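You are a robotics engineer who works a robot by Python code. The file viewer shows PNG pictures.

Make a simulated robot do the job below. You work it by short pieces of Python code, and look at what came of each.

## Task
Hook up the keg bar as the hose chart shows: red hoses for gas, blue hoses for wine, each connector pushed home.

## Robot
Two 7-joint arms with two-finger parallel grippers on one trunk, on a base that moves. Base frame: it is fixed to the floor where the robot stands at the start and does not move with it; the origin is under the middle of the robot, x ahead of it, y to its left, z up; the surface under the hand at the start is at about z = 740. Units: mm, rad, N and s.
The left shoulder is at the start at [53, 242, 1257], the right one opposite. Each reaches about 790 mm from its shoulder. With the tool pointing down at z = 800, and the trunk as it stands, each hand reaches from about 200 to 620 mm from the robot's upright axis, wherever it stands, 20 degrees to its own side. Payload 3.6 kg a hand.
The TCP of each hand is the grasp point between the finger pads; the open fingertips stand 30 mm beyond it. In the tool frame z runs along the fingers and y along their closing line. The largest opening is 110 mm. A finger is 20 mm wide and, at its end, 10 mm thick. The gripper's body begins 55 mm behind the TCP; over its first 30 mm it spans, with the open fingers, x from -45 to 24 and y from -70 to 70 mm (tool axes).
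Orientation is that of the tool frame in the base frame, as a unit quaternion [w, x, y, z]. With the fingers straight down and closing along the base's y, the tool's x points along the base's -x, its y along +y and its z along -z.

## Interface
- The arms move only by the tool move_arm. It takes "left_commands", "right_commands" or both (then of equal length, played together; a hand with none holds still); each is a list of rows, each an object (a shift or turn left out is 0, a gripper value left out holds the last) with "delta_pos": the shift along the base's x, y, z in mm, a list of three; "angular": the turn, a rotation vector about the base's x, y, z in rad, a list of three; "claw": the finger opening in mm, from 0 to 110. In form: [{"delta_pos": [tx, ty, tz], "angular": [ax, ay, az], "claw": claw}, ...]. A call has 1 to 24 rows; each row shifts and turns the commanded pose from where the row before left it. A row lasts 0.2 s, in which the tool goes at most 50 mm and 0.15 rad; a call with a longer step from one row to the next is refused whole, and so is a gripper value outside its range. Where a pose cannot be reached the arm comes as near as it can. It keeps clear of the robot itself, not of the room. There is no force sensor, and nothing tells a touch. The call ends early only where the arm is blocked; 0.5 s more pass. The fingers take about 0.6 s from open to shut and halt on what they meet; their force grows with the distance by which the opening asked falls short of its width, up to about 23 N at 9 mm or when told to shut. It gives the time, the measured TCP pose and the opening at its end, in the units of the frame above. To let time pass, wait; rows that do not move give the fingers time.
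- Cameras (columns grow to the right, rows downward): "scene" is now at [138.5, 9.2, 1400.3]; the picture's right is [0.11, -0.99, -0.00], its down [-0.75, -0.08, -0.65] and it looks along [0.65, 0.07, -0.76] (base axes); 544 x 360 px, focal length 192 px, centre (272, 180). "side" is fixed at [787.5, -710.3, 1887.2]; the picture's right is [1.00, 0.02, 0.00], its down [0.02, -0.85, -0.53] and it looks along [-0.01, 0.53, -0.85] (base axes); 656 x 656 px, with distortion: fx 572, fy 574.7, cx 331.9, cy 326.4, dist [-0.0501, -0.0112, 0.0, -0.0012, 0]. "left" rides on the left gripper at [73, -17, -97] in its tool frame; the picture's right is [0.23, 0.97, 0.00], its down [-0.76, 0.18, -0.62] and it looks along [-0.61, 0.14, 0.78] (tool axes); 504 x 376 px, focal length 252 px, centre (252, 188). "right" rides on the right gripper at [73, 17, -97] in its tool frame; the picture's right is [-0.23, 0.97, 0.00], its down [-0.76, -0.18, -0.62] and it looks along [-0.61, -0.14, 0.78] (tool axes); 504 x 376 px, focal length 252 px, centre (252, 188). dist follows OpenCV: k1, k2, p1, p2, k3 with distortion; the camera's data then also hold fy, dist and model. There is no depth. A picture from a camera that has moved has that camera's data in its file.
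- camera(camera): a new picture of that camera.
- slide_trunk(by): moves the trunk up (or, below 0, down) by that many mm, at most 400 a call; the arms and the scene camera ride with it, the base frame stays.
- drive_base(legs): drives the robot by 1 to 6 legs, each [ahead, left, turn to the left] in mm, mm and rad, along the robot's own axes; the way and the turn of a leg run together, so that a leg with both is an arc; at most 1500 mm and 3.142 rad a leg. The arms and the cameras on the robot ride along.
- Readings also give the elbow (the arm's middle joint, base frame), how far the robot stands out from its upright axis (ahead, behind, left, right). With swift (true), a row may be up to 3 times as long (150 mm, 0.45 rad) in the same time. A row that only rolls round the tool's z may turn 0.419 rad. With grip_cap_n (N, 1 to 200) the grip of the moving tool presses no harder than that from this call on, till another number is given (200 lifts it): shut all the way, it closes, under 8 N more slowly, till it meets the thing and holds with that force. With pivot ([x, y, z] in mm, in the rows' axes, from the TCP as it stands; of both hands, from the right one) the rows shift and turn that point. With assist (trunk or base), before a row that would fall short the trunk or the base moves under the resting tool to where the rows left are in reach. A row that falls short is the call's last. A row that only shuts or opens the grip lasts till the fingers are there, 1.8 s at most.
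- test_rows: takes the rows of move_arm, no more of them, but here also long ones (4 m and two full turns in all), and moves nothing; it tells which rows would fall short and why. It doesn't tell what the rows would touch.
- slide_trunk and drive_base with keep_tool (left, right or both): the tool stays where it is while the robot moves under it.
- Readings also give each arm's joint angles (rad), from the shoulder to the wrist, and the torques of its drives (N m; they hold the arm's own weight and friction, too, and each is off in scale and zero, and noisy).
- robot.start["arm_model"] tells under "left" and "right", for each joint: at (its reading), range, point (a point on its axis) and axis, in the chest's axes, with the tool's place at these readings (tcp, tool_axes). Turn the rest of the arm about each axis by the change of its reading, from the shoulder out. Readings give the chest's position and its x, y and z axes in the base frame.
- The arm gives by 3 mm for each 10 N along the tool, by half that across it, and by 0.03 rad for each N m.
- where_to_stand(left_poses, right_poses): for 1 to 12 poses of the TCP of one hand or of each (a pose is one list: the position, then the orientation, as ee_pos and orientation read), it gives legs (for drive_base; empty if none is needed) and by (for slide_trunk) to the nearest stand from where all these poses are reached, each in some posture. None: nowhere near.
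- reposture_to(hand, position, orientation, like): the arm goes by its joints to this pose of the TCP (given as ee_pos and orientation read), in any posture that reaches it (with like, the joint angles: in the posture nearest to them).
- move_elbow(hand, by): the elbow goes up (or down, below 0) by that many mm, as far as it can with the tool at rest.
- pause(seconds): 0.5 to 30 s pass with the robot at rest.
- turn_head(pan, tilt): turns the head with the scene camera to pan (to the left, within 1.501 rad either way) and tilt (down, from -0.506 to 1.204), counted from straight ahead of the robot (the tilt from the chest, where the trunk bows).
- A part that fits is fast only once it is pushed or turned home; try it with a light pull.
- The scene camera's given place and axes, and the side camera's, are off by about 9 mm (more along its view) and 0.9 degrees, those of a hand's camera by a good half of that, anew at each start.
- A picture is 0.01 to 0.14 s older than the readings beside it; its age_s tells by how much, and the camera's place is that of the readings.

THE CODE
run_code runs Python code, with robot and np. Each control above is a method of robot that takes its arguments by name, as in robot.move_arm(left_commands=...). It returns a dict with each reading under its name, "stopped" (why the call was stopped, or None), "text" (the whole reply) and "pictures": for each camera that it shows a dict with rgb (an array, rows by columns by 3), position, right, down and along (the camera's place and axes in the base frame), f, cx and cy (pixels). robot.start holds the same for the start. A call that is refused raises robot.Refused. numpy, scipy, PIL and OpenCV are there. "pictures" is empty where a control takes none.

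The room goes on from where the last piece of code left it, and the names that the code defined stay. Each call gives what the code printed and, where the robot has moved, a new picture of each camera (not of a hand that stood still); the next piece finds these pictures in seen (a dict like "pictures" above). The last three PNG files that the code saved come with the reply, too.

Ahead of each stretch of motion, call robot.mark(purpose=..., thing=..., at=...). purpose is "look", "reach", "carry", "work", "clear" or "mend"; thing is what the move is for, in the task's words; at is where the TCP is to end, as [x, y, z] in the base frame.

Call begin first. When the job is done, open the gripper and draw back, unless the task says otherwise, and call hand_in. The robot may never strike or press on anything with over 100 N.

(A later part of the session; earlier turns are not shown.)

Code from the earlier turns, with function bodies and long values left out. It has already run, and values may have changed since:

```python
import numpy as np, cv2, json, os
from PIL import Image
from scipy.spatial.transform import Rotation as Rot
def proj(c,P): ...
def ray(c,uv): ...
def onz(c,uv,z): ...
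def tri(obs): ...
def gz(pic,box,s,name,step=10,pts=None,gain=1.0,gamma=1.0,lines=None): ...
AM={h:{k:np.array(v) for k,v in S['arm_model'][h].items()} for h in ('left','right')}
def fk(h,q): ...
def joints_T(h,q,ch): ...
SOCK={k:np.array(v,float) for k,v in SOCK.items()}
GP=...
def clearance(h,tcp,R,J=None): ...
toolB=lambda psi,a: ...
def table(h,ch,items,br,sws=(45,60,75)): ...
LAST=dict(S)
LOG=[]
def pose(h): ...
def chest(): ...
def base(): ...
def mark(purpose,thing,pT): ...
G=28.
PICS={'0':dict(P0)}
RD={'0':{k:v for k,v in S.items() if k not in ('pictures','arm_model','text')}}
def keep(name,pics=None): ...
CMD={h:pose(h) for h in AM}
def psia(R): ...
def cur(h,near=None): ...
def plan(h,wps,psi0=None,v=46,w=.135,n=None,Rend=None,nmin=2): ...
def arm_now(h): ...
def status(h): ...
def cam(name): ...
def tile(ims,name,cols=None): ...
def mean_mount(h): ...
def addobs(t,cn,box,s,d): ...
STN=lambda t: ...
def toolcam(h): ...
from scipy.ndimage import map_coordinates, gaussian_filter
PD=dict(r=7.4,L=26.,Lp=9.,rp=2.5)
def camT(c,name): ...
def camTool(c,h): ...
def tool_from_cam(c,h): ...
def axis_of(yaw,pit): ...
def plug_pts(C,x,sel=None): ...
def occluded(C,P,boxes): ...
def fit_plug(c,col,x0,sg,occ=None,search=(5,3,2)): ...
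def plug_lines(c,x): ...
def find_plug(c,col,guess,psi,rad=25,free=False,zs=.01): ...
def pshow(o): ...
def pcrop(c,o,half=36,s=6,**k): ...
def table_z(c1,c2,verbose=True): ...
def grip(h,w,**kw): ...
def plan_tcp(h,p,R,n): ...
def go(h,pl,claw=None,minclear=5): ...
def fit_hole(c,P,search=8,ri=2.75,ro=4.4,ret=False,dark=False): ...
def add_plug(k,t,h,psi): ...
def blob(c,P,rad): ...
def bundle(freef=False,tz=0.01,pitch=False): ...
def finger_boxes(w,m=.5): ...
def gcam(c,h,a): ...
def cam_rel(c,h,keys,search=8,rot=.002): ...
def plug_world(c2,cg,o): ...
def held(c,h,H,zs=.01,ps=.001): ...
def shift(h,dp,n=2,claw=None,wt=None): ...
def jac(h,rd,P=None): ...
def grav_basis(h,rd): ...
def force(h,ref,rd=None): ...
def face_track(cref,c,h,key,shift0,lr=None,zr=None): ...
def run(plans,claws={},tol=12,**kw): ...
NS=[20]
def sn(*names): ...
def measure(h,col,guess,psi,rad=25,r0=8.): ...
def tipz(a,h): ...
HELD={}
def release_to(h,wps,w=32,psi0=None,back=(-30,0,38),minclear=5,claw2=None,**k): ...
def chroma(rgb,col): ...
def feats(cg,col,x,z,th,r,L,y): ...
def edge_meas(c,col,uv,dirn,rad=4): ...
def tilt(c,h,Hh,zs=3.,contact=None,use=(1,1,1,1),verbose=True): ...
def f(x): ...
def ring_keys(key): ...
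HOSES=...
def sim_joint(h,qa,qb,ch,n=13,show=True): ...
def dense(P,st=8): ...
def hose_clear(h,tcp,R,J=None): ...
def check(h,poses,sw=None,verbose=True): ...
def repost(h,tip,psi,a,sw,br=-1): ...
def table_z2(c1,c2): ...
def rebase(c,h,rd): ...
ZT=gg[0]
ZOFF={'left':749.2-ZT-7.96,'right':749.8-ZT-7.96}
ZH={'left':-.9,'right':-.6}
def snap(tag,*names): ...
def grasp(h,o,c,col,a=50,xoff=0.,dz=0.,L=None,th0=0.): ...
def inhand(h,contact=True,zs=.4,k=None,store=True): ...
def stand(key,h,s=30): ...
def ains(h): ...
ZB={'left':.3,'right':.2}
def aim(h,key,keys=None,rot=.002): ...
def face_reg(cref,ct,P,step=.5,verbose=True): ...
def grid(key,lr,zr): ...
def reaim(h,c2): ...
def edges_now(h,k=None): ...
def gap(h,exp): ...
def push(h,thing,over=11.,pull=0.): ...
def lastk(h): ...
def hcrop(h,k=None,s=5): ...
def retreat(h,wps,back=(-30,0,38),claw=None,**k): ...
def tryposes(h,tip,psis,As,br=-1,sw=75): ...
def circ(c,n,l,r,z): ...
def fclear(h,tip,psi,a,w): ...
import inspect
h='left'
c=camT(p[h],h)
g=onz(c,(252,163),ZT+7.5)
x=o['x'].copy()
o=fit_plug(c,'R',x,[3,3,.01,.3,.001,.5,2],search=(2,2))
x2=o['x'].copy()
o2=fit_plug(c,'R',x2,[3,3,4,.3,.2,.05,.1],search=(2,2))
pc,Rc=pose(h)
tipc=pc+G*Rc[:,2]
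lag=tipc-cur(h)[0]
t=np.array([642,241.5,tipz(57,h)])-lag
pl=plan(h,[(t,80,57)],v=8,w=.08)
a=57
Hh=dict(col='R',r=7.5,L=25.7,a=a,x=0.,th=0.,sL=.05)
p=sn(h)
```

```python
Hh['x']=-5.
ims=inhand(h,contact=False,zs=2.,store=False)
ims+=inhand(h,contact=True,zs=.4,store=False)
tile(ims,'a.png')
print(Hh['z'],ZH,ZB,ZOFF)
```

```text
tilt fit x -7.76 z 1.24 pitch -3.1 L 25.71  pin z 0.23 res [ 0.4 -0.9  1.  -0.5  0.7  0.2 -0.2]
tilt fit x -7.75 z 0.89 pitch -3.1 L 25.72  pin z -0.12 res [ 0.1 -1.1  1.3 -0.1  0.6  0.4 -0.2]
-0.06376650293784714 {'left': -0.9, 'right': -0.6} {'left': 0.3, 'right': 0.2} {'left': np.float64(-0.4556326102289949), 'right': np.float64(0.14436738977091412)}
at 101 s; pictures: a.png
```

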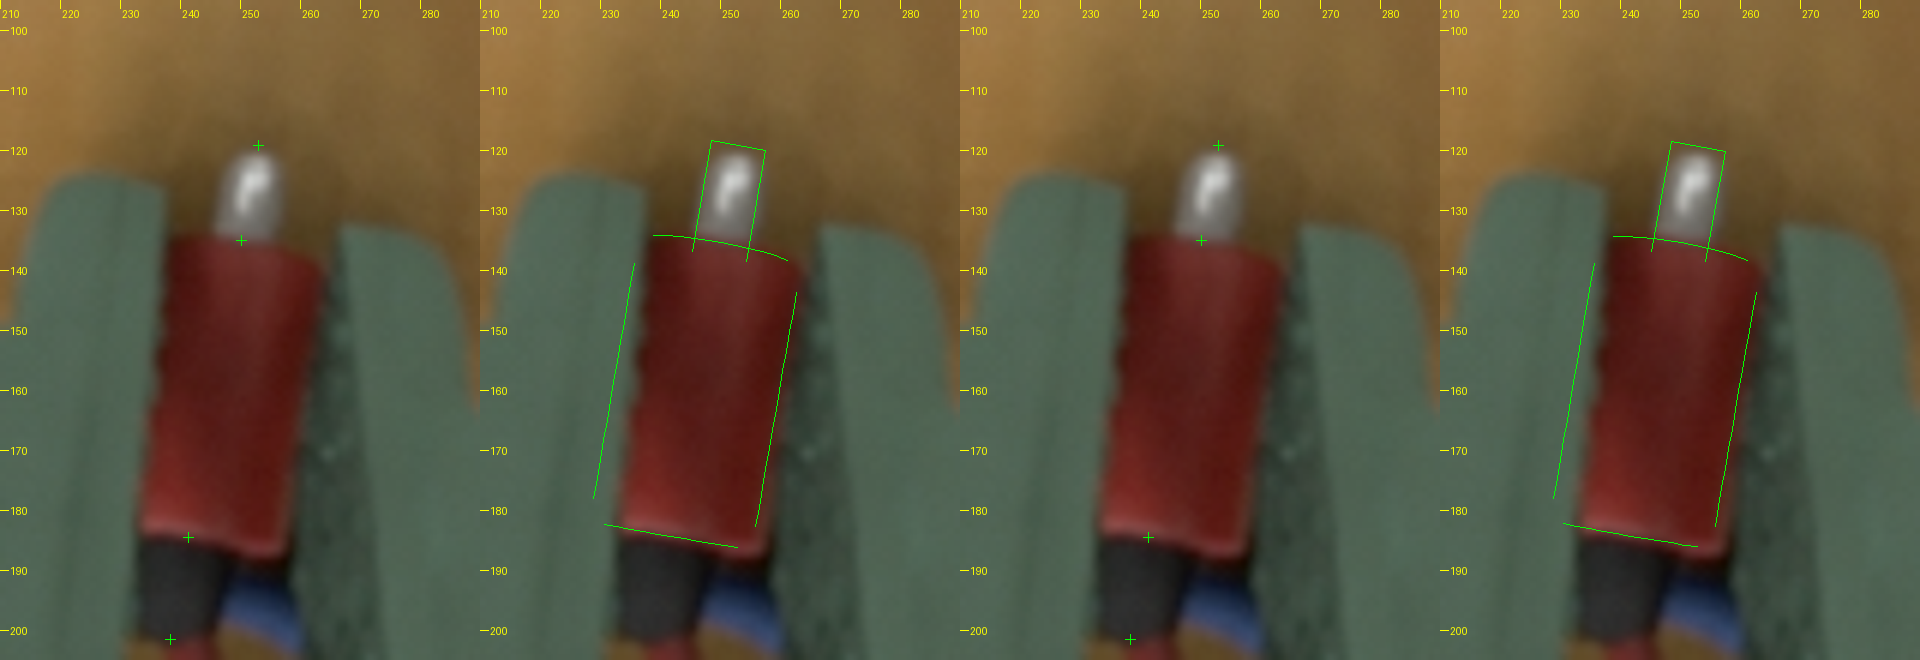

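```python
P,psi,a=cur(h);d=axis_of(np.radians(psi),0)
pl=plan(h,[(P-d*8.5,psi,a)],v=6)
print([clearance(h,*pl[-1])[:2]])
mark('mend','loose connector of the red hose in GAS IN',pl[-1][0])
grip(h,19)
run({h:pl});status(h)
p=sn(h);c=camT(p[h],h)
g=onz(c,(250,152),ZT+7.5)
o=find_plug(c,'R',g[:2],88,rad=10,free=True)
x=o['x'].copy();x[5]=7.5;x[6]=25.7;x[2]=ZT+8;o=fit_plug(c,'R',x,[3,3,1,.3,.1,.05,.1],search=(2,2));print(pshow(o))
pc,Rc=pose(h);tipc=pc+G*Rc[:,2];print('along',(o['x'][:3]-tipc)@d,force(h,RD[Hh['pic']]))
gz(c,(190,90,320,220),7,'a.png',step=20,lines=plug_lines(c,o['x']))
```

```text
[[(8, 'grip-keg1'), (25, 'wrist-keg1')]]
left tip [641.91 234.17 748.62] psi,a [80.1 56.6] lag [ 0.55 -1.2   0.15] [ 0.35 -0.2   0.06] w 19.2 sw 81 q [ 1.36 -0.02 -1.95  1.03  1.65 -1.86 -0.03] [(8, 'grip-keg1'), (24, 'wrist-keg1')]
P [643.23 232.07 751.9 ] psi 80.0 pit -2.2 r 7.54 L 25.72 n [13, 13, 11, 2] rms 0.26
along -1.8403151877811548 [-0.27  0.39 -0.18]
at 102 s; pictures: scene, left, side, a.png
```

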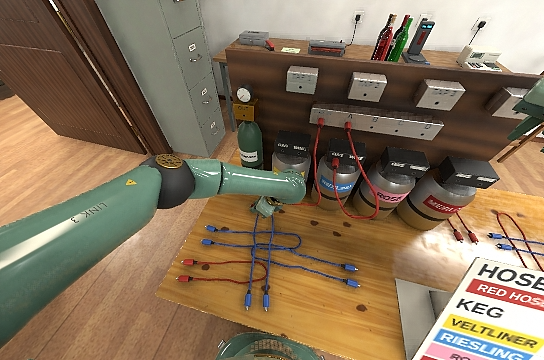

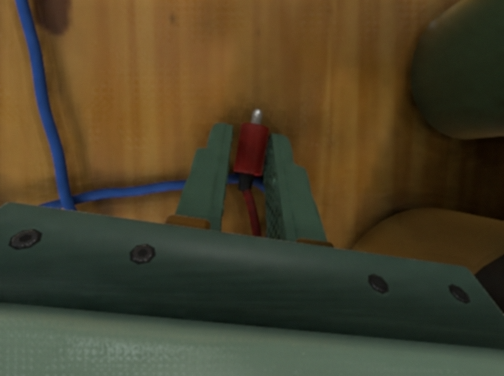

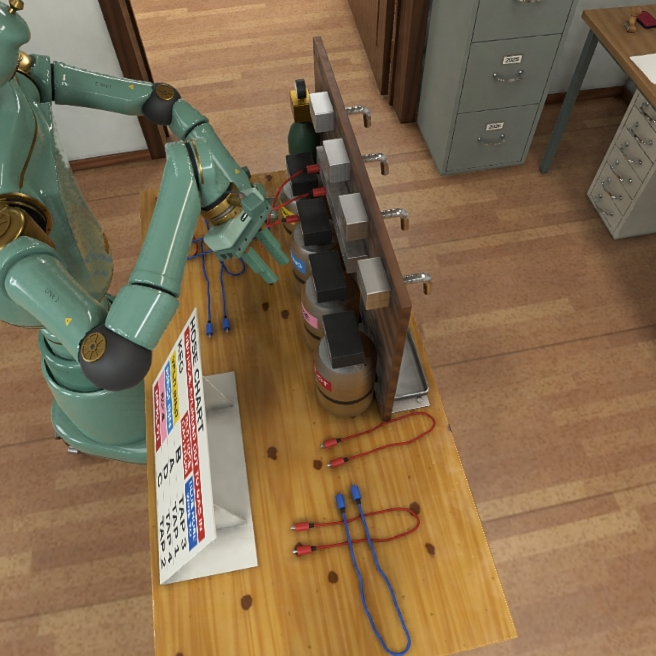

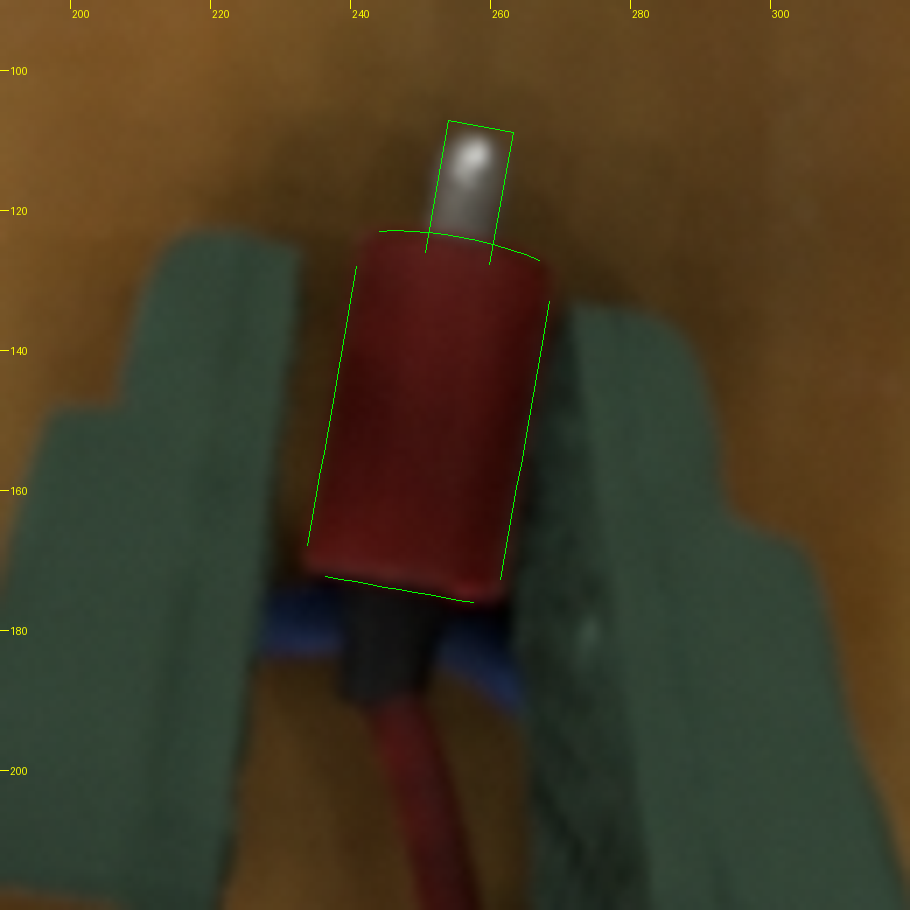

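```python
P,psi,a=cur(h)
pl=plan(h,[(P-d*2.5+[.8,0,.4],psi,a)],v=6,nmin=2)
run({h:pl});grip(h,0);status(h)
p=sn(h);Hh['pic']=str(NS[0]);Hh['x']=-.5;Hh.pop('z0',None);Hh['z']=2.
ims=inhand(h,contact=False,zs=2.)
tile(ims,'a.png')
```

```text
left tip [640.23 232.08 748.22] psi,a [80.1 56.6] lag [-1.49 -0.83 -0.65] [ 0.35 -0.2   0.06] w 14.4 sw 81 q [ 1.36 -0.02 -1.95  1.02  1.65 -1.86 -0.03] [(9, 'grip-keg1'), (26, 'wrist-keg1')]
tilt fit x 1.36 z 1.40 pitch -3.2 L 25.71  pin z 0.36 res [ 0.3 -0.8  1.8 -1.3 -0.3  0.2 -0.2]
at 104 s; pictures: scene, left, side, a.png
```

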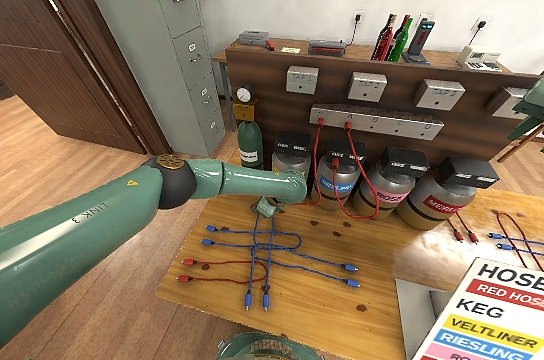

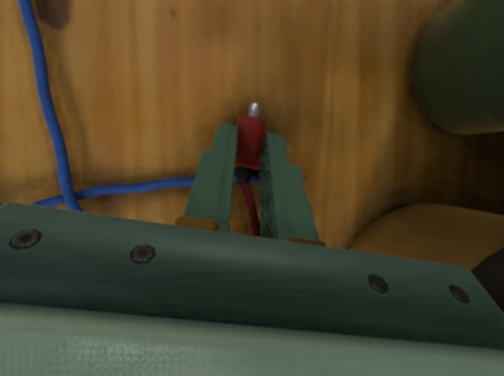

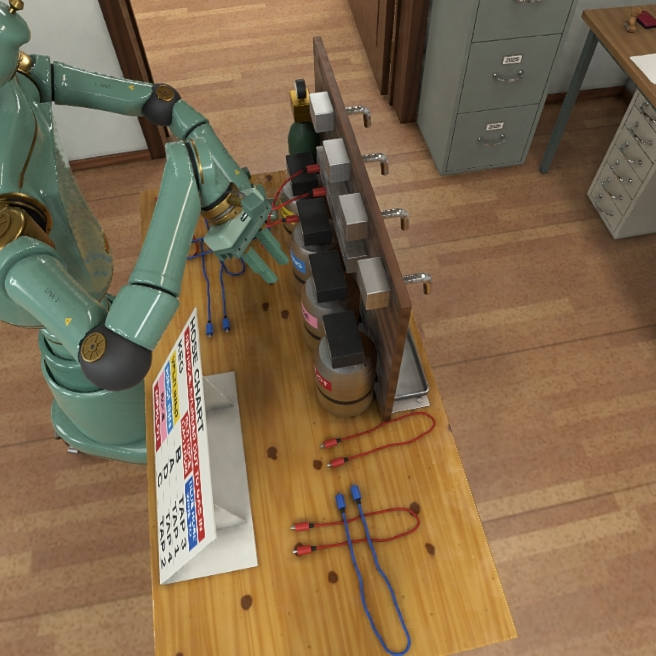

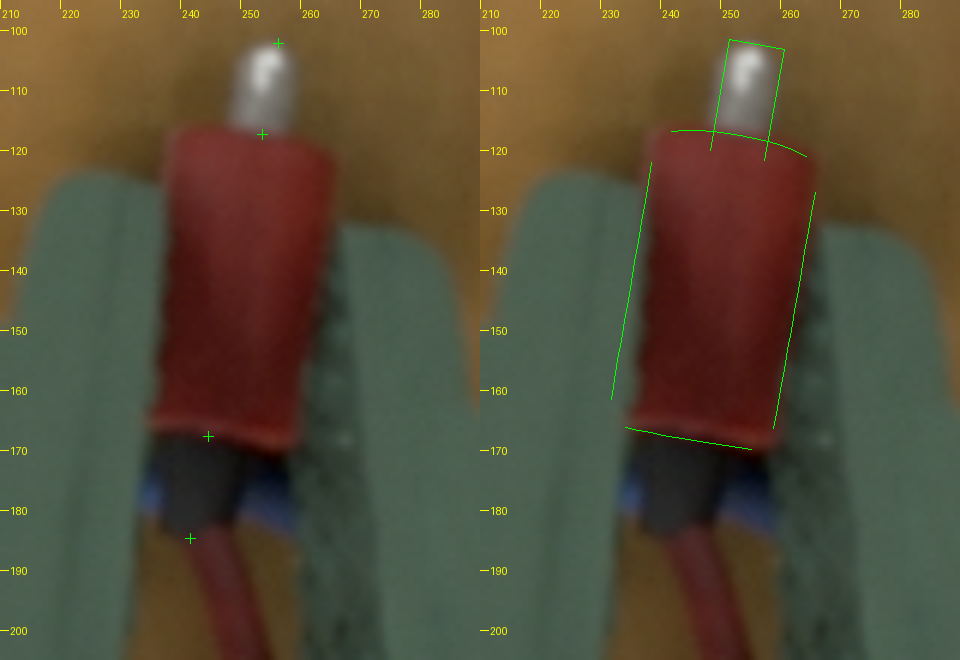

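```python
S0=stand('OUT',h);a1=ains(h);print(S0,a1)
pl=plan(h,[((632,236,800),76,57),((635,262,930),42,56),((672,281,1022),6,a1),(S0,0,a1)])
mark('carry','red hose from GAS IN to cylinder OUT',pl[-1][0])
HOSES.pop('IN',None)
go(h,pl)
p=sn(h)
gz(p[h],(140,10,380,200),4,'a.png',step=20,gamma=.7,pts=proj(camT(p[h],h),SOCK['OUT']))
```

```text
[ 710.66  281.53 1029.22] 53.840386825264325
left 13 rows; clear ((14, 'grip-keg1'), 0) hose ((111, 'wrist-A'), 2) | every row is in reach
left tip [ 710.62  280.95 1028.41] psi,a [ 0.  53.8] lag [-0.06 -0.65 -0.83] [ 0.14 -0.07  0.03] w 14.0 sw 91 q [ 1.74  0.68 -1.54  1.85  1.5  -1.55 -1.58] [(57, 'grip-reg'), (69, 'cam-reg')]
at 107 s; pictures: scene, left, side, a.png
```

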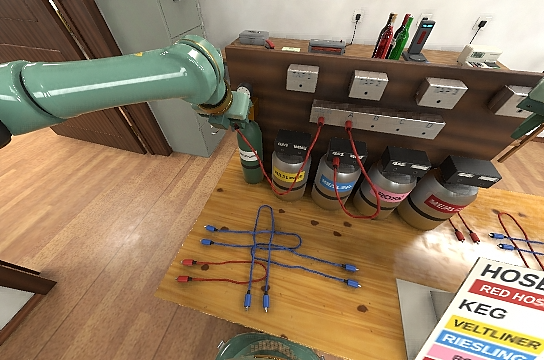

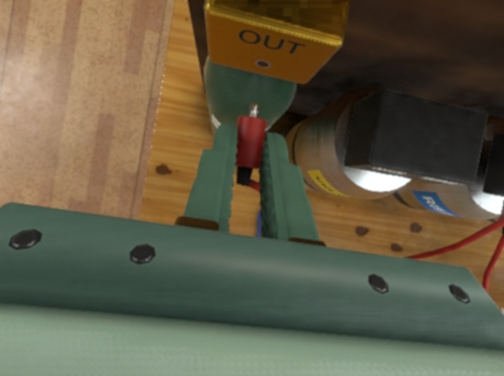

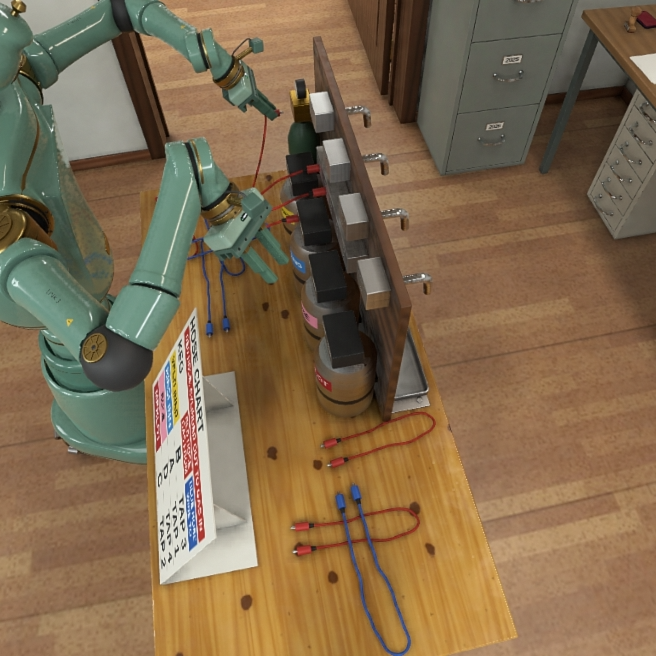

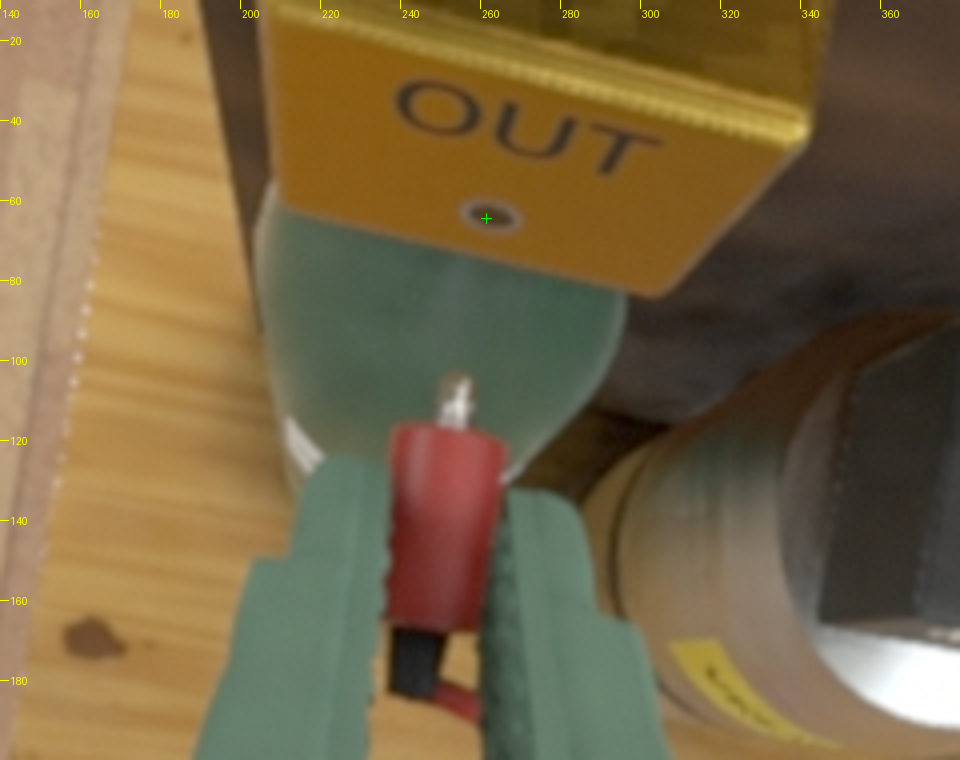

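```python
k=str(NS[0])
ims=inhand(h,contact=False,zs=2.,k=k,store=False)
ct=camT(PICS[k][h],h)
uv,q=fit_hole(ct,SOCK['OUT'],search=6,ri=2.85,ro=4.35);print(uv,q,proj(ct,SOCK['OUT']))
c9=camT(PICS['9']['left'],'left');uv9,q9=fit_hole(c9,SOCK['OUT'],search=5,ri=2.85,ro=4.35);print(c9['position'],uv9,q9,proj(c9,SOCK['OUT']))
print(tri([(ct,uv),(c9,uv9)]))
# same with the dead-reckoned camera place
pc,Rc=pose(h);dd=CMD[h][0]-pc;print('cmd-read',dd)
ct2=dict(ct,position=ct['position']+dd);print(tri([(ct2,uv),(c9,uv9)]))
r=ray(ct,uv);print('ray',r,'on n=754.9',ct['position']+r*(754.9-ct['position'][0])/r[0],ct2['position']+r*(754.9-ct2['position'][0])/r[0])
u9=proj(c9,SOCK['OUT'])[0]
ims.append(gz(c9,(u9[0]-45,u9[1]-60,u9[0]+45,u9[1]+30),7,None,pts=[uv9]))
tile(ims,'a.png')
print([ (kk,list(v.keys())) for kk,v in PICS.items() if 'left' in v][:60])
```

```text
tilt fit x 0.50 z 3.04 pitch -14.6 L 25.72  pin z -1.78 res [ 0.3 -0.8  1.1 -0.6  0.5  0.2 -0.9]
[262.8   64.15] 0.9749692304734557 [[261.63  64.69]]
[ 633.39  322.42 1301.17] [299.5  109.59] 0.8810132959940773 [[298.85 109.96]]
(array([ 756.35,  280.76, 1028.71]), [array([ 0.1, -0.3]), array([-0.1,  0.1])])
cmd-read [0.06 0.65 0.83]
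(array([ 752.02,  282.27, 1038.74]), [array([-0. ,  0.1]), array([ 0., -0.])])
ray [ 0.41 -0.08 -0.91] on n=754.9 [ 754.9   281.04 1031.57] [ 754.9   281.7  1032.53]
[('0', ['scene', 'right', 'left', 'side']), ('1', ['scene', 'right', 'left', 'side']), ('3', ['scene', 'right', 'left', 'side']), ('4', ['left', 'right', 'scene']), ('5', ['left']), ('6', ['left']), ('7', ['left', 'right', 'scene']), ('8', ['left', 'right', 'scene', 'side']), ('9', ['left', 'scene', 'side']), ('10', ['left', 'scene', 'side', 'right']), ('11', ['left']), ('12', ['left']), ('13', ['left']), ('14', ['left']), ('15', ['left']), ('21', ['left']), ('22', ['scene', 'left', 'side']), ('23', ['left']), ('24', ['left']), ('25', ['left', 'scene']), ('26', ['left']), ('27', ['left']), ('28', ['left']), ('29', ['left']), ('30', ['left']), ('31', ['left']), ('32', ['left']), ('33', ['left']), ('48', ['scene', 'side', 'left']), ('49', ['left']), ('50', ['left']), ('51', ['left']), ('52', ['left']), ('53', ['left']), ('54', ['left'])]
at 107 s; pictures: a.png
```

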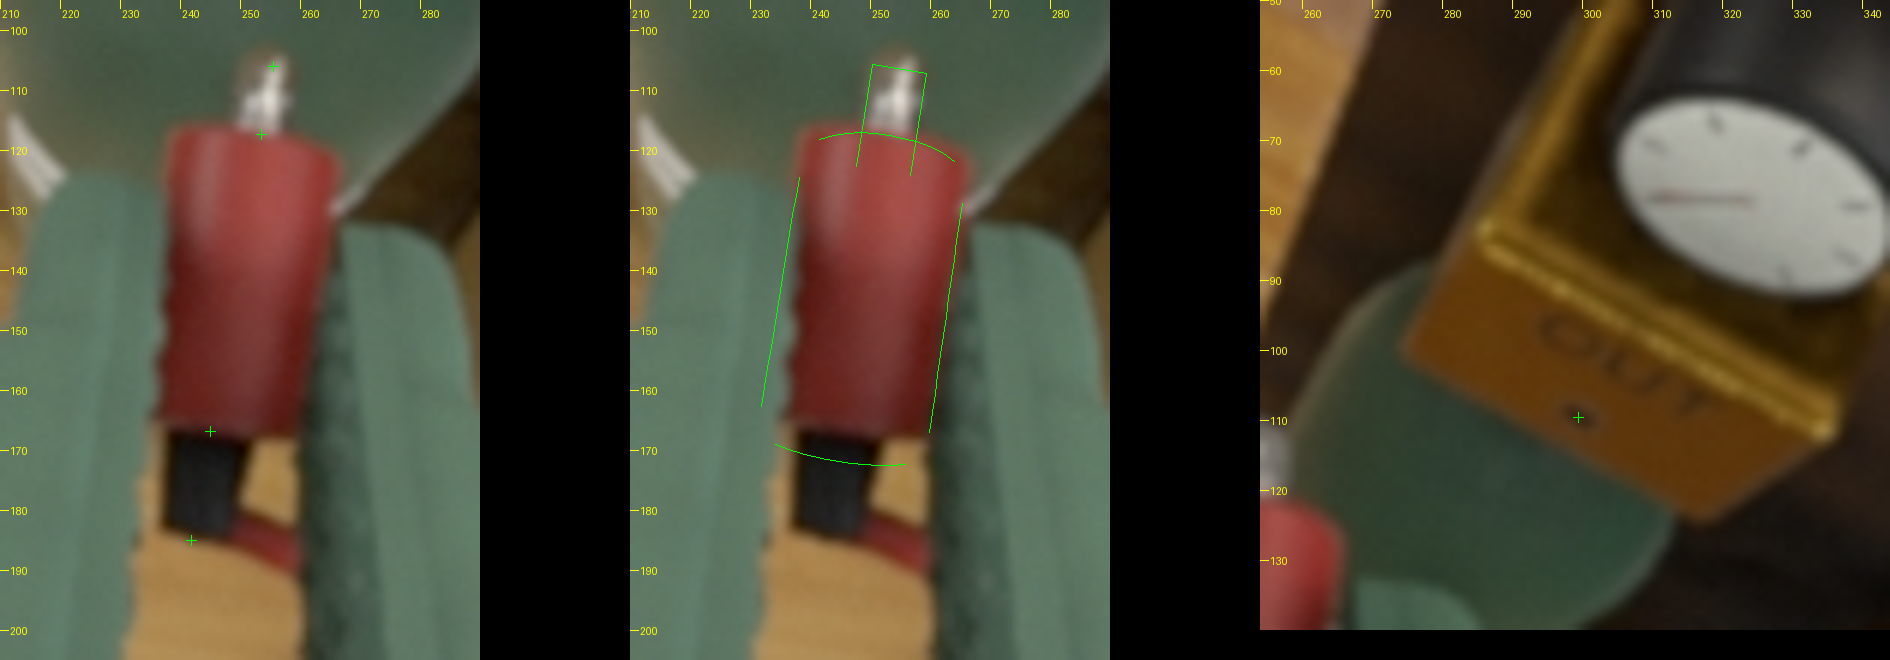

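```python
def rect(c,n0,lr,zr,s=8):
    L,Z=np.meshgrid(np.arange(lr[1],lr[0],-1/s),np.arange(zr[1],zr[0],-1/s));P=np.c_[np.full(L.size,n0),L.ravel(),Z.ravel()]
    uv=proj(c,P);im=np.stack([map_coordinates(c['rgb'][...,i].astype(float),[uv[:,1]-.5,uv[:,0]-.5],order=3,mode='nearest') for i in range(3)],-1).reshape(*L.shape,3)
    return np.clip(im,0,255)
views=[]
for kk,v in PICS.items():
    for hh in ('left','right'):
        if hh in v:
            try: cc=camT(v[hh],hh)
            except Exception as e: continue
            u=proj(cc,SOCK['OUT'])[0];dv=SOCK['OUT']-cc['position']
            if 15<u[0]<490 and 15<u[1]<200 and dv@cc['along']>0 and dv[0]>0: views.append((kk,hh,cc));print(kk,hh,u.round(),cc['position'].round(),np.linalg.norm(dv).round())
ims=[Image.fromarray((255*(rect(cc,754.9,(245,318),(1005,1070),6)/255)**.7).astype(np.uint8)) for kk,hh,cc in views[:7]+views[-1:]]
tile(ims[:4],'a.png');tile(ims[4:] or ims[:1],'b.png')
```

```text
8 left [330. 174.] [ 597.  378. 1414.] 425.0
9 left [299. 110.] [ 633.  322. 1301.] 299.0
54 left [262.  65.] [ 693.  293. 1167.] 151.0
at 107 s; pictures: a.png, b.png
```

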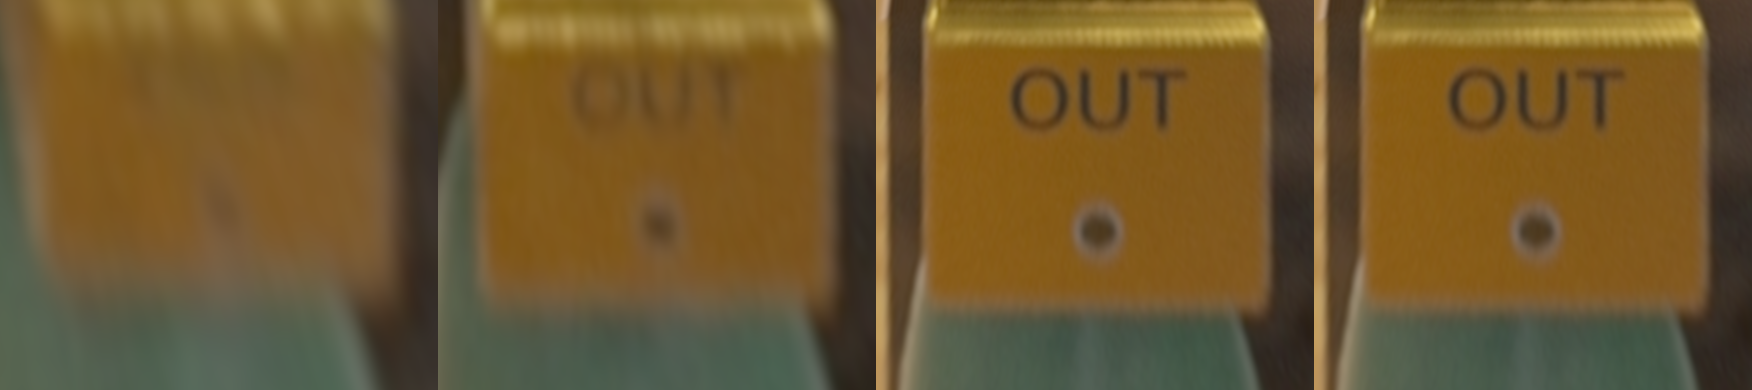

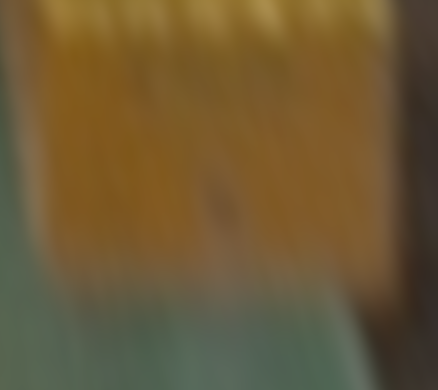

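```python
im=aim(h,'OUT');im.save('b.png')
if np.abs(Hh['err'][1:]).max()<2.5 and abs(Hh['err'][0]+30)<3:
    push(h,'red hose connector into cylinder OUT')
```

```text
edge change since grasp [-0.   0.9 -0.3]
rings ['OUT'] cam shift [-0.5   0.77 -0.21] [-0.   -0.01 -0.  ] res 0.00 sd z 1.41
offset to socket [-30.67   0.5   -1.29] axis [0.05 0.05]
front-socket [-2.65  0.36  1.6 ] match 0.91 force [ 9.4 -2.1 -0.6] lag [-3.7 -0.8  1. ] slip [ 0.  -0.5  0. ]
front-socket [-0.28  0.46  1.75] match 0.82 force [25.2 -4.  -1. ] lag [-11.9  -1.4   1.4] slip [ 2.2 -0.5 -0.2]
front-socket [-0.3   0.45  1.76] match 0.86 force [ 4.1 -3.3 -0.3] lag [-1.4 -1.5  0.9] slip [-0.2 -0.6 -0.3]
at 110 s; pictures: scene, left, side, b.png, a.png
```

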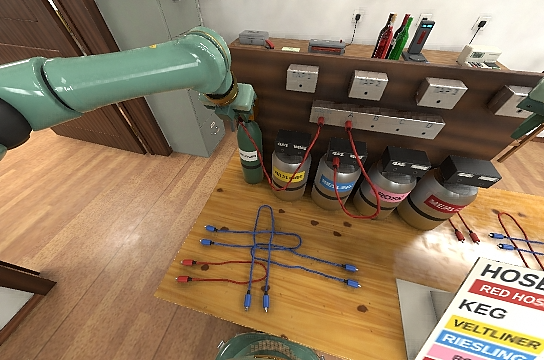

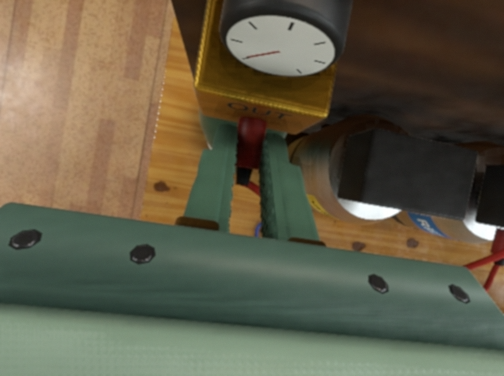

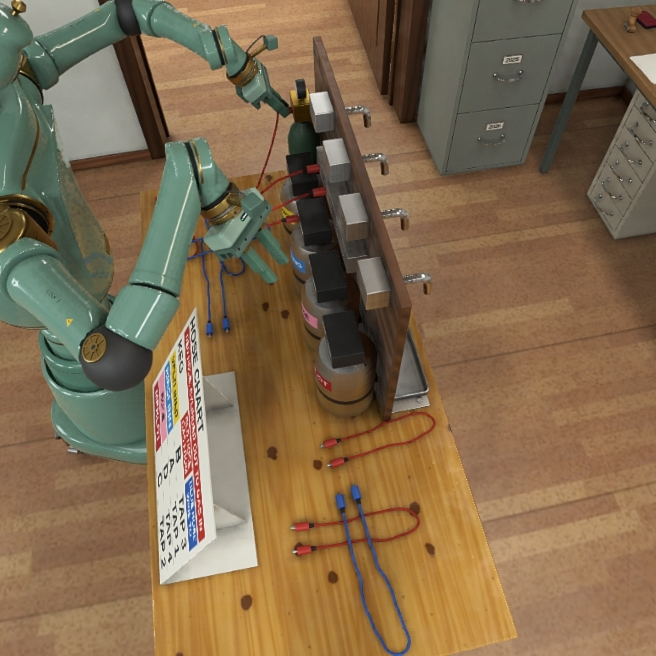

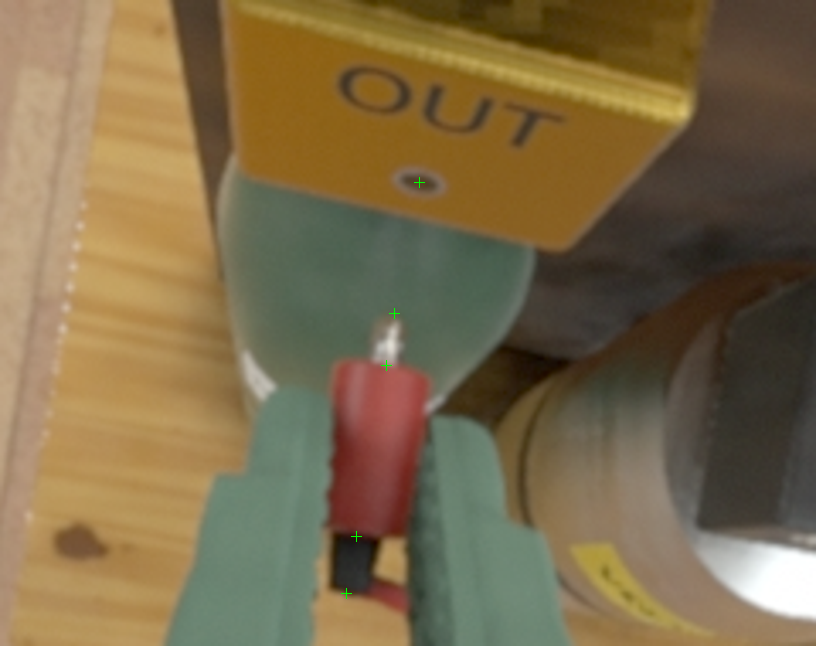

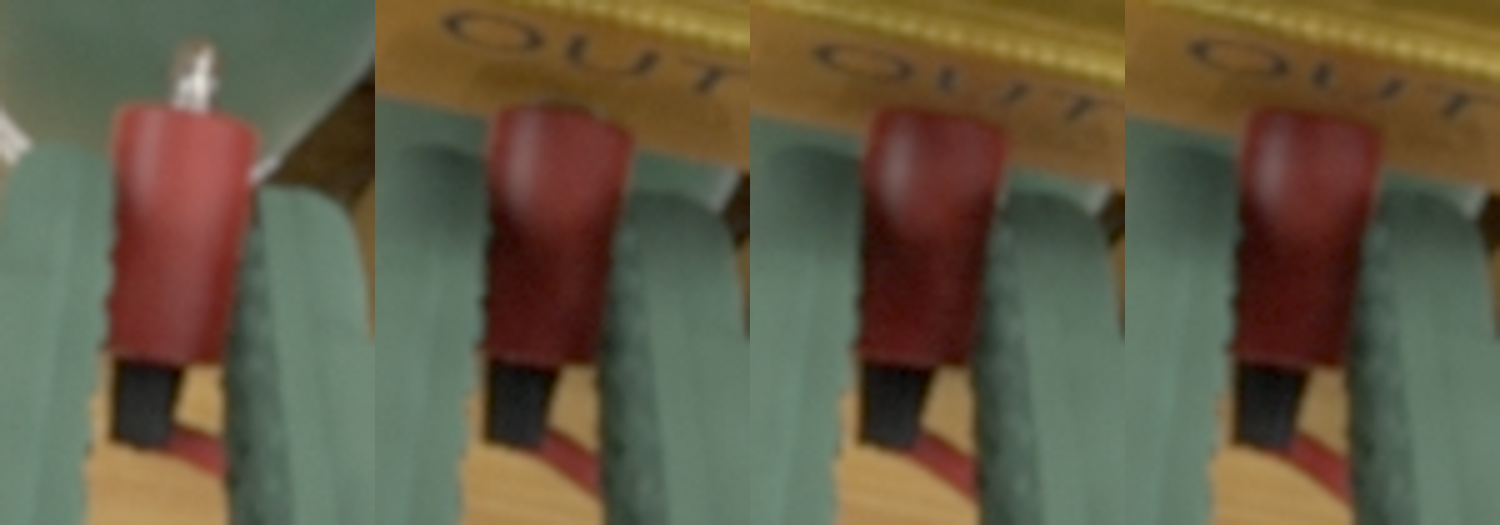

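```python
ch0=chest();b0=base();print(b0,ch0)
Rz0=Rot.from_euler('z',b0[2],degrees=True).as_matrix();CREL=(Rz0.T@(ch0[0]-[b0[0],b0[1],0]),Rz0.T@ch0[1]);print(CREL)
def chest2(bn,bl,hd):
    Rz=Rot.from_euler('z',hd,degrees=True).as_matrix();return np.array([bn,bl,0])+Rz@CREL[0],Rz@CREL[1]
sk=lambda k:SOCK[k]-[13,0,0]
items=[('R4',(706,-469,749),-173,50),('R4up',(690,-469,800),-173,50),('R5',(610,-600,749),-183,50),('B4a',(728,-537,749),92-360,50),('B4b',(695,-548,749),92-360,50),('tail',(620,-420,749),-80,50),('tail2',(640,-560,749),-90,50)]+[(k,sk(k),0,50) for k in('G3','D','G4','C','W4')]+[('G3s',sk('G3')-[60,0,0],0,50),('Cs',sk('C')-[60,0,0],0,50)]
for st in [(130,-260,35),(130,-330,25),(130,-400,10)]:
    ch=chest2(*st);print(st,'shoulder',(ch[0]+ch[1]@AM['right']['point'][1]).round());table('right',ch,items,-1,sws=(45,70,95))
print(AM['right']['range'])
```

```text
[136.32  60.58   7.5 ] (array([ 188.14,   66.14, 1188.  ]), array([[ 0.98, -0.13,  0.14],
       [ 0.13,  0.99,  0.02],
       [-0.15, -0.  ,  0.99]]))
(array([  52.1 ,   -1.24, 1188.  ]), array([[ 0.99, -0.  ,  0.15],
       [ 0.  ,  1.  ,  0.  ],
       [-0.15, -0.  ,  0.99]]))
(130, -260, 35) shoulder [ 328. -418. 1185.]
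R4   d584  |  2.86 -1.88  0.71 m-0.00 |  2.56 -2.08  0.89 m 0.30 |  2.31 -2.33  1.06 m 0.53 [(11, 'fore-panel'), (12, 'wrist-panel')]
R4up d548  |  2.84 -1.81  0.81 m 0.02 |  2.61 -2.09  1.07 m 0.25 |  2.50 -2.48  1.36 m 0.36 [(11, 'fore-panel'), (12, 'wrist-panel')]
R5   d535  |  2.61 -1.66  0.69 m 0.26 |  2.39 -1.98  0.93 m 0.47 |  2.26 -2.37  1.16 m 0.49 [(-28, 'upper-chart'), (-18, 'fore-chart')]
B4a  d551  | -3.09 -1.17  1.26 m-0.23 |  2.75 -1.30  1.53 m 0.12 |  2.40 -1.53  1.74 m 0.46 [(-18, 'upper-chart'), (-16, 'fore-chart')]
B4b  d533  |  3.12 -1.10  1.22 m-0.26 |  2.68 -1.26  1.53 m 0.18 |  2.36 -1.53  1.76 m 0.50 [(-5, 'fore-chart'), (11, 'upper-chart')]
tail d403  |                          |  1.72 -2.02  0.69 m 0.55 |  1.74 -2.51  0.78 m 0.35 [(3, 'upper-chart'), (29, 'grip-table')]
tail2 d412  |  1.56 -1.57  0.40 m 0.02 |  1.52 -1.98  0.39 m 0.68 |  1.45 -2.35  0.35 m 0.51 [(-37, 'upper-chart'), (-32, 'fore-chart')]
G3   d371  |  1.52 -1.39 -0.45 m 0.11 |  1.52 -1.82 -0.48 m 0.50 |  1.52 -2.24 -0.50 m 0.50 [(28, 'grip-keg3'), (71, 'cam-tap3')]
D    d382  |  1.62 -1.27 -0.82 m 0.02 |  1.61 -1.71 -0.80 m 0.17 |  1.61 -2.16 -0.78 m 0.55 [(28, 'grip-man'), (38, 'cam-tap3')]
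G4   d277  |  1.19 -1.33 -0.45 m 0.13 |  1.30 -1.71 -0.60 m 0.13 |  1.36 -2.10 -0.72 m 0.13 [(28, 'grip-keg4'), (71, 'cam-tap4')]
C    d422  |  1.71 -1.32 -0.83 m 0.13 |  1.65 -1.74 -0.78 m 0.05 |  1.61 -2.16 -0.76 m 0.70 [(28, 'grip-man'), (38, 'cam-tap3')]
W4   d259  |  1.06 -1.27 -0.52 m 0.06 |  1.19 -1.62 -0.73 m 0.06 |  1.28 -1.98 -0.89 m 0.06 [(28, 'grip-keg4'), (71, 'cam-tap4')]
G3s  d336  |  1.59 -1.51 -0.23 m 0.16 |  1.64 -1.98 -0.21 m 0.36 |  1.73 -2.49 -0.15 m 0.36 [(61, 'grip-chart'), (73, 'wrist-chart')]
Cs   d383  |  1.75 -1.43 -0.62 m 0.18 |  1.75 -1.89 -0.54 m 0.02 |  1.79 -2.40 -0.44 m 0.46 [(82, 'cam-tap3'), (82, 'grip-keg3')]
(130, -330, 25) shoulder [ 298. -520. 1185.]
R4   d614  |                          |                          |                          [(12, 'wrist-panel'), (19, 'grip-panel')]
R4up d579  |  3.04 -1.94  0.91 m-0.17 |  2.75 -2.14  1.12 m 0.11 |  2.54 -2.42  1.35 m 0.32 [(11, 'fore-panel'), (12, 'wrist-panel')]
R5   d534  |  2.73 -1.60  0.82 m 0.13 |  2.48 -1.90  1.07 m 0.38 |  2.34 -2.27  1.31 m 0.52 [(9, 'upper-chart'), (26, 'fore-chart')]
B4a  d536  | -3.08 -0.93  1.30 m-0.22 |  2.69 -1.06  1.64 m 0.17 |  2.32 -1.31  1.88 m 0.54 [(29, 'grip-table'), (35, 'upper-chart')]
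B4b  d513  |  3.14 -0.85  1.27 m-0.28 |  2.61 -1.01  1.65 m 0.25 |  2.26 -1.29  1.91 m 0.60 [(29, 'grip-table'), (59, 'fore-chart')]
tail d467  |  2.01 -1.57  0.48 m 0.05 |  1.91 -1.99  0.62 m 0.46 |  1.87 -2.46  0.77 m 0.40 [(5, 'upper-chart'), (29, 'grip-table')]
tail2 d447  |  1.82 -1.56  0.43 m 0.04 |  1.75 -1.98  0.51 m 0.59 |  1.70 -2.42  0.59 m 0.44 [(-13, 'upper-chart'), (5, 'fore-chart')]
G3   d469  |  1.67 -1.35 -0.70 m 0.27 |  1.56 -1.72 -0.68 m 0.58 |  1.43 -2.06 -0.71 m 0.63 [(28, 'grip-keg3'), (71, 'cam-tap3')]
D    d474  |  1.77 -1.30 -0.97 m 0.27 |  1.64 -1.68 -0.92 m 0.66 |  1.52 -2.04 -0.92 m 0.76 [(28, 'grip-man'), (38, 'cam-tap3')]
G4   d359  |  1.40 -1.31 -0.54 m 0.11 |  1.43 -1.72 -0.61 m 0.45 |  1.42 -2.11 -0.68 m 0.45 [(28, 'grip-keg4'), (71, 'cam-tap4')]
C    d519  |  1.86 -1.34 -1.05 m 0.32 |  1.66 -1.67 -0.99 m 0.53 |  1.47 -1.97 -1.00 m 0.56 [(28, 'grip-man'), (38, 'cam-tap3')]
W4   d330  |  1.30 -1.29 -0.54 m 0.02 |  1.36 -1.68 -0.65 m 0.00 |  1.38 -2.07 -0.74 m 0.33 [(28, 'grip-keg4'), (71, 'cam-tap4')]
G3s  d438  |  1.71 -1.45 -0.49 m 0.31 |  1.64 -1.86 -0.45 m 0.53 |  1.57 -2.27 -0.43 m 0.59 [(61, 'grip-chart'), (73, 'wrist-chart')]
Cs   d483  |  1.87 -1.43 -0.83 m 0.36 |  1.73 -1.81 -0.75 m 0.54 |  1.60 -2.19 -0.72 m 0.56 [(82, 'cam-tap3'), (82, 'grip-keg3')]
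(130, -400, 10) shoulder [ 243. -627. 1185.]
R4   d683  |                          |                          |                          [(12, 'wrist-panel'), (19, 'grip-panel')]
R4up d650  |                          |                          |                          [(12, 'wrist-panel'), (25, 'grip-keg4')]
R5   d575  |  2.97 -1.76  0.90 m-0.11 |  2.66 -1.95  1.10 m 0.20 |  2.42 -2.21  1.30 m 0.45 [(25, 'upper-chart'), (29, 'grip-table')]
B4a  d562  | -2.98 -0.92  1.42 m-0.11 |  2.77 -1.01  1.71 m 0.09 |  2.35 -1.20  1.93 m 0.51 [(29, 'grip-table'), (69, 'upper-chart')]
B4b  d534  | -3.03 -0.78  1.36 m-0.17 |  2.66 -0.90  1.73 m 0.20 |  2.25 -1.14  1.99 m 0.61 [(29, 'grip-table'), (88, 'wrist-table')]
tail d562  |  2.27 -1.71  0.19 m 0.06 |  2.02 -1.99  0.32 m 0.25 |  1.79 -2.28  0.41 m 0.32 [(-23, 'upper-chart'), (-18, 'fore-chart')]
tail2 d523  |  2.11 -1.62  0.26 m 0.09 |  1.92 -1.97  0.39 m 0.49 |  1.77 -2.34  0.49 m 0.52 [(-13, 'upper-chart'), (-4, 'fore-chart')]
G3   d588  |                          |                          |                          [(28, 'grip-keg3'), (71, 'cam-tap3')]
D    d590  |                          |                          |  1.34 -1.64 -1.42 m 0.01 [(28, 'grip-man'), (38, 'cam-tap3')]
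G4   d471  |  1.59 -1.24 -0.83 m 0.32 |  1.47 -1.59 -0.85 m 0.46 |  1.34 -1.92 -0.91 m 0.52 [(28, 'grip-keg4'), (71, 'cam-tap4')]
C    d636  |                          |                          |                          [(28, 'grip-man'), (38, 'cam-tap3')]
W4   d438  |  1.51 -1.22 -0.78 m 0.28 |  1.43 -1.59 -0.82 m 0.61 |  1.34 -1.94 -0.89 m 0.67 [(28, 'grip-keg4'), (71, 'cam-tap4')]
G3s  d557  |                          |                          |                          [(61, 'grip-chart'), (73, 'wrist-chart')]
Cs   d602  |                          |                          |                          [(82, 'cam-tap3'), (82, 'grip-keg3')]
[[-1.15  2.97]
 [-0.4   2.57]
 [-2.57  2.57]
 [ 0.03  2.51]
 [-2.86  2.86]
 [-2.86  2.86]
 [-3.    3.  ]]
at 110 s; pictures: none, as the robot has not moved
```

```python
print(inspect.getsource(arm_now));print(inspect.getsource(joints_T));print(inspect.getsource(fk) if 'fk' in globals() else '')
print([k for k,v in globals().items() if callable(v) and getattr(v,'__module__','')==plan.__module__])
sv=dict(LAST)
for hh in ('right','left'):
    prev=None
    for i,e in enumerate(LOG):
        if hh+'_joint angles' not in e: continue
        LAST.update(e);q,_,s=arm_now(hh);p,R=pose(hh)
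        if prev is None or np.linalg.norm(p-prev)>25: print(hh[0],i,(p+G*R[:,2]).round(),np.round(psia(R)),'sw %.0f'%s,q.round(2));prev=p
LAST.update(sv)
```

```text
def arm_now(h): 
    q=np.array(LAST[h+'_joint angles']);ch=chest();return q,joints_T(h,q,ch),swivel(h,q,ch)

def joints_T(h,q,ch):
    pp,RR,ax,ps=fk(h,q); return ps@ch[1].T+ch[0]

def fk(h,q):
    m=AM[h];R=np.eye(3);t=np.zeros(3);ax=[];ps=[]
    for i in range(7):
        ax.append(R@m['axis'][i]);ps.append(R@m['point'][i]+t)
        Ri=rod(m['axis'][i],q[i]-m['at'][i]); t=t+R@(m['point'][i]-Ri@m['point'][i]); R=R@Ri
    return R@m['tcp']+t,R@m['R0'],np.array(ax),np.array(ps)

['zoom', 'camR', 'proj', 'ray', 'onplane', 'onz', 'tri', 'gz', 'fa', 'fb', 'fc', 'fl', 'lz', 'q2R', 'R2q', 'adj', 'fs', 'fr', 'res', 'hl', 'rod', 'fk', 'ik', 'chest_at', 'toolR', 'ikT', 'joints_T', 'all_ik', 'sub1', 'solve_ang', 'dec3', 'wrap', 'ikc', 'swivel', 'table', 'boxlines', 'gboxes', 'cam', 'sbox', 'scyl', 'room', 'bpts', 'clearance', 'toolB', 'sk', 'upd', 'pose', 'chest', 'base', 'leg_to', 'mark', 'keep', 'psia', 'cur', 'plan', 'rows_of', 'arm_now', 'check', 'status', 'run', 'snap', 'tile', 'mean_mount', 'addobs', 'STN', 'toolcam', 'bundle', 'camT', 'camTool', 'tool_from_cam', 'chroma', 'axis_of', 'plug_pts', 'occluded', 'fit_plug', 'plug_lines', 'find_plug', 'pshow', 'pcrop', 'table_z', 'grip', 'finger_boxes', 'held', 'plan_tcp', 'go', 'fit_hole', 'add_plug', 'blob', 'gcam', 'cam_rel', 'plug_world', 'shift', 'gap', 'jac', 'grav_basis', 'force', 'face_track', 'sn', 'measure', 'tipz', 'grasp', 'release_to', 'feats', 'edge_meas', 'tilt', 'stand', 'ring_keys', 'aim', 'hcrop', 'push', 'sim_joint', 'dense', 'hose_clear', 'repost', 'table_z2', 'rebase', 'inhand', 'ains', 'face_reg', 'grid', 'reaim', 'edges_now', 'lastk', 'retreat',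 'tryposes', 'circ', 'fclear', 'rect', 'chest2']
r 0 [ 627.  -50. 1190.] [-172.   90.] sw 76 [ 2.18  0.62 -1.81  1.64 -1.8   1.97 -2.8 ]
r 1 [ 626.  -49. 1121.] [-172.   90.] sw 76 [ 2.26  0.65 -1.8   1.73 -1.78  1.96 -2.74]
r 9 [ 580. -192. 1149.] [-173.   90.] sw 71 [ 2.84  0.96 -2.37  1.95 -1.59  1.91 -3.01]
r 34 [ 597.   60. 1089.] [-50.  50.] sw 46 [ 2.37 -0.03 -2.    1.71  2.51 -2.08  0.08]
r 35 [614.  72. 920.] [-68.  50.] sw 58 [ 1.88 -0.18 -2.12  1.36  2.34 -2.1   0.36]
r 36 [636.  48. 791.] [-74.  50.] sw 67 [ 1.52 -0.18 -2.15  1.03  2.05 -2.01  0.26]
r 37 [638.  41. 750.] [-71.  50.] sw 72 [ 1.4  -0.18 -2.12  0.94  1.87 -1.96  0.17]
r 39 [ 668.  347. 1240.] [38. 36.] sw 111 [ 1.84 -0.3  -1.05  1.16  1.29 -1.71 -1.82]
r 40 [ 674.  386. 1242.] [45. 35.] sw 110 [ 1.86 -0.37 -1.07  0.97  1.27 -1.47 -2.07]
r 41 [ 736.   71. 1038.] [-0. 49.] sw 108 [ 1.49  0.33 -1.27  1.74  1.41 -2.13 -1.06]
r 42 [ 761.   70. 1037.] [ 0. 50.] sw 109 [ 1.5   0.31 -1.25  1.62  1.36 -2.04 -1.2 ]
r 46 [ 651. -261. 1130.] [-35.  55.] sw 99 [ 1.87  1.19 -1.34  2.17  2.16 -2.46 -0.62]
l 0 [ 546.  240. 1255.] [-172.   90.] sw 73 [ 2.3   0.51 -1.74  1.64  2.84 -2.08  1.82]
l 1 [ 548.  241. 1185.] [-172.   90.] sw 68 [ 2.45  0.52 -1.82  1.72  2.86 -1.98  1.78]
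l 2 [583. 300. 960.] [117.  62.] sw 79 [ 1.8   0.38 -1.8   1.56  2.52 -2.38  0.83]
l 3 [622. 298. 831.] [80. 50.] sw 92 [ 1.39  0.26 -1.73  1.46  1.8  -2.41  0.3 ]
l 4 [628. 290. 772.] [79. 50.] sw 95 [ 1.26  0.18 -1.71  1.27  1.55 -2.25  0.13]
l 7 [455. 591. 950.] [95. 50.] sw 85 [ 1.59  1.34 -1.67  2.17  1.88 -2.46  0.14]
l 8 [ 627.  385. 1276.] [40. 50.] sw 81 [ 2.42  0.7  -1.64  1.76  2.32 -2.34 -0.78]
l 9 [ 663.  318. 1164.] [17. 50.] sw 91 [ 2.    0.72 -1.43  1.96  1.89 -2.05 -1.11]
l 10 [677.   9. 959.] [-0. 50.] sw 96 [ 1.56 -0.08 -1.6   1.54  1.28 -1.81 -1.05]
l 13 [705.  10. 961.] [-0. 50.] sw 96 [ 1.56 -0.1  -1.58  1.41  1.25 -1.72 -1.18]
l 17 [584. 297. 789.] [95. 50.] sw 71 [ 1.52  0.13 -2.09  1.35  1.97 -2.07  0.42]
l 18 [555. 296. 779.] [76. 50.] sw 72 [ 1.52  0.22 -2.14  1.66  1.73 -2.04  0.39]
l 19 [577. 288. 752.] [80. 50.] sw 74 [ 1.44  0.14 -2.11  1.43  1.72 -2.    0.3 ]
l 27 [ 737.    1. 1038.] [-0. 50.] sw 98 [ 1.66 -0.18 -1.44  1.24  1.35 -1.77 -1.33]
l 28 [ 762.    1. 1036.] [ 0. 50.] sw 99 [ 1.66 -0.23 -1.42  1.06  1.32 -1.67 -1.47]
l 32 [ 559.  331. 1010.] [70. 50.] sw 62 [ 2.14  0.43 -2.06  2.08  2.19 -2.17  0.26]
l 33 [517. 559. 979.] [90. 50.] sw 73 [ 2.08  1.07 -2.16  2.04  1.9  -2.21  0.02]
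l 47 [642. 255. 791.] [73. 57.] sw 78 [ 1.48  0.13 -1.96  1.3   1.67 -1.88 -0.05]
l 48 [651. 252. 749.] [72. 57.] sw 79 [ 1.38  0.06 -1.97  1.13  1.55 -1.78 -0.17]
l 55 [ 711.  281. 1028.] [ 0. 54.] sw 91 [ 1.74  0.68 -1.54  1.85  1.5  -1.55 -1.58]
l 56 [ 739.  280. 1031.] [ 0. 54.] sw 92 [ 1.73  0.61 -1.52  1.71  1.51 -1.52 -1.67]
at 110 s; pictures: none, as the robot has not moved
```

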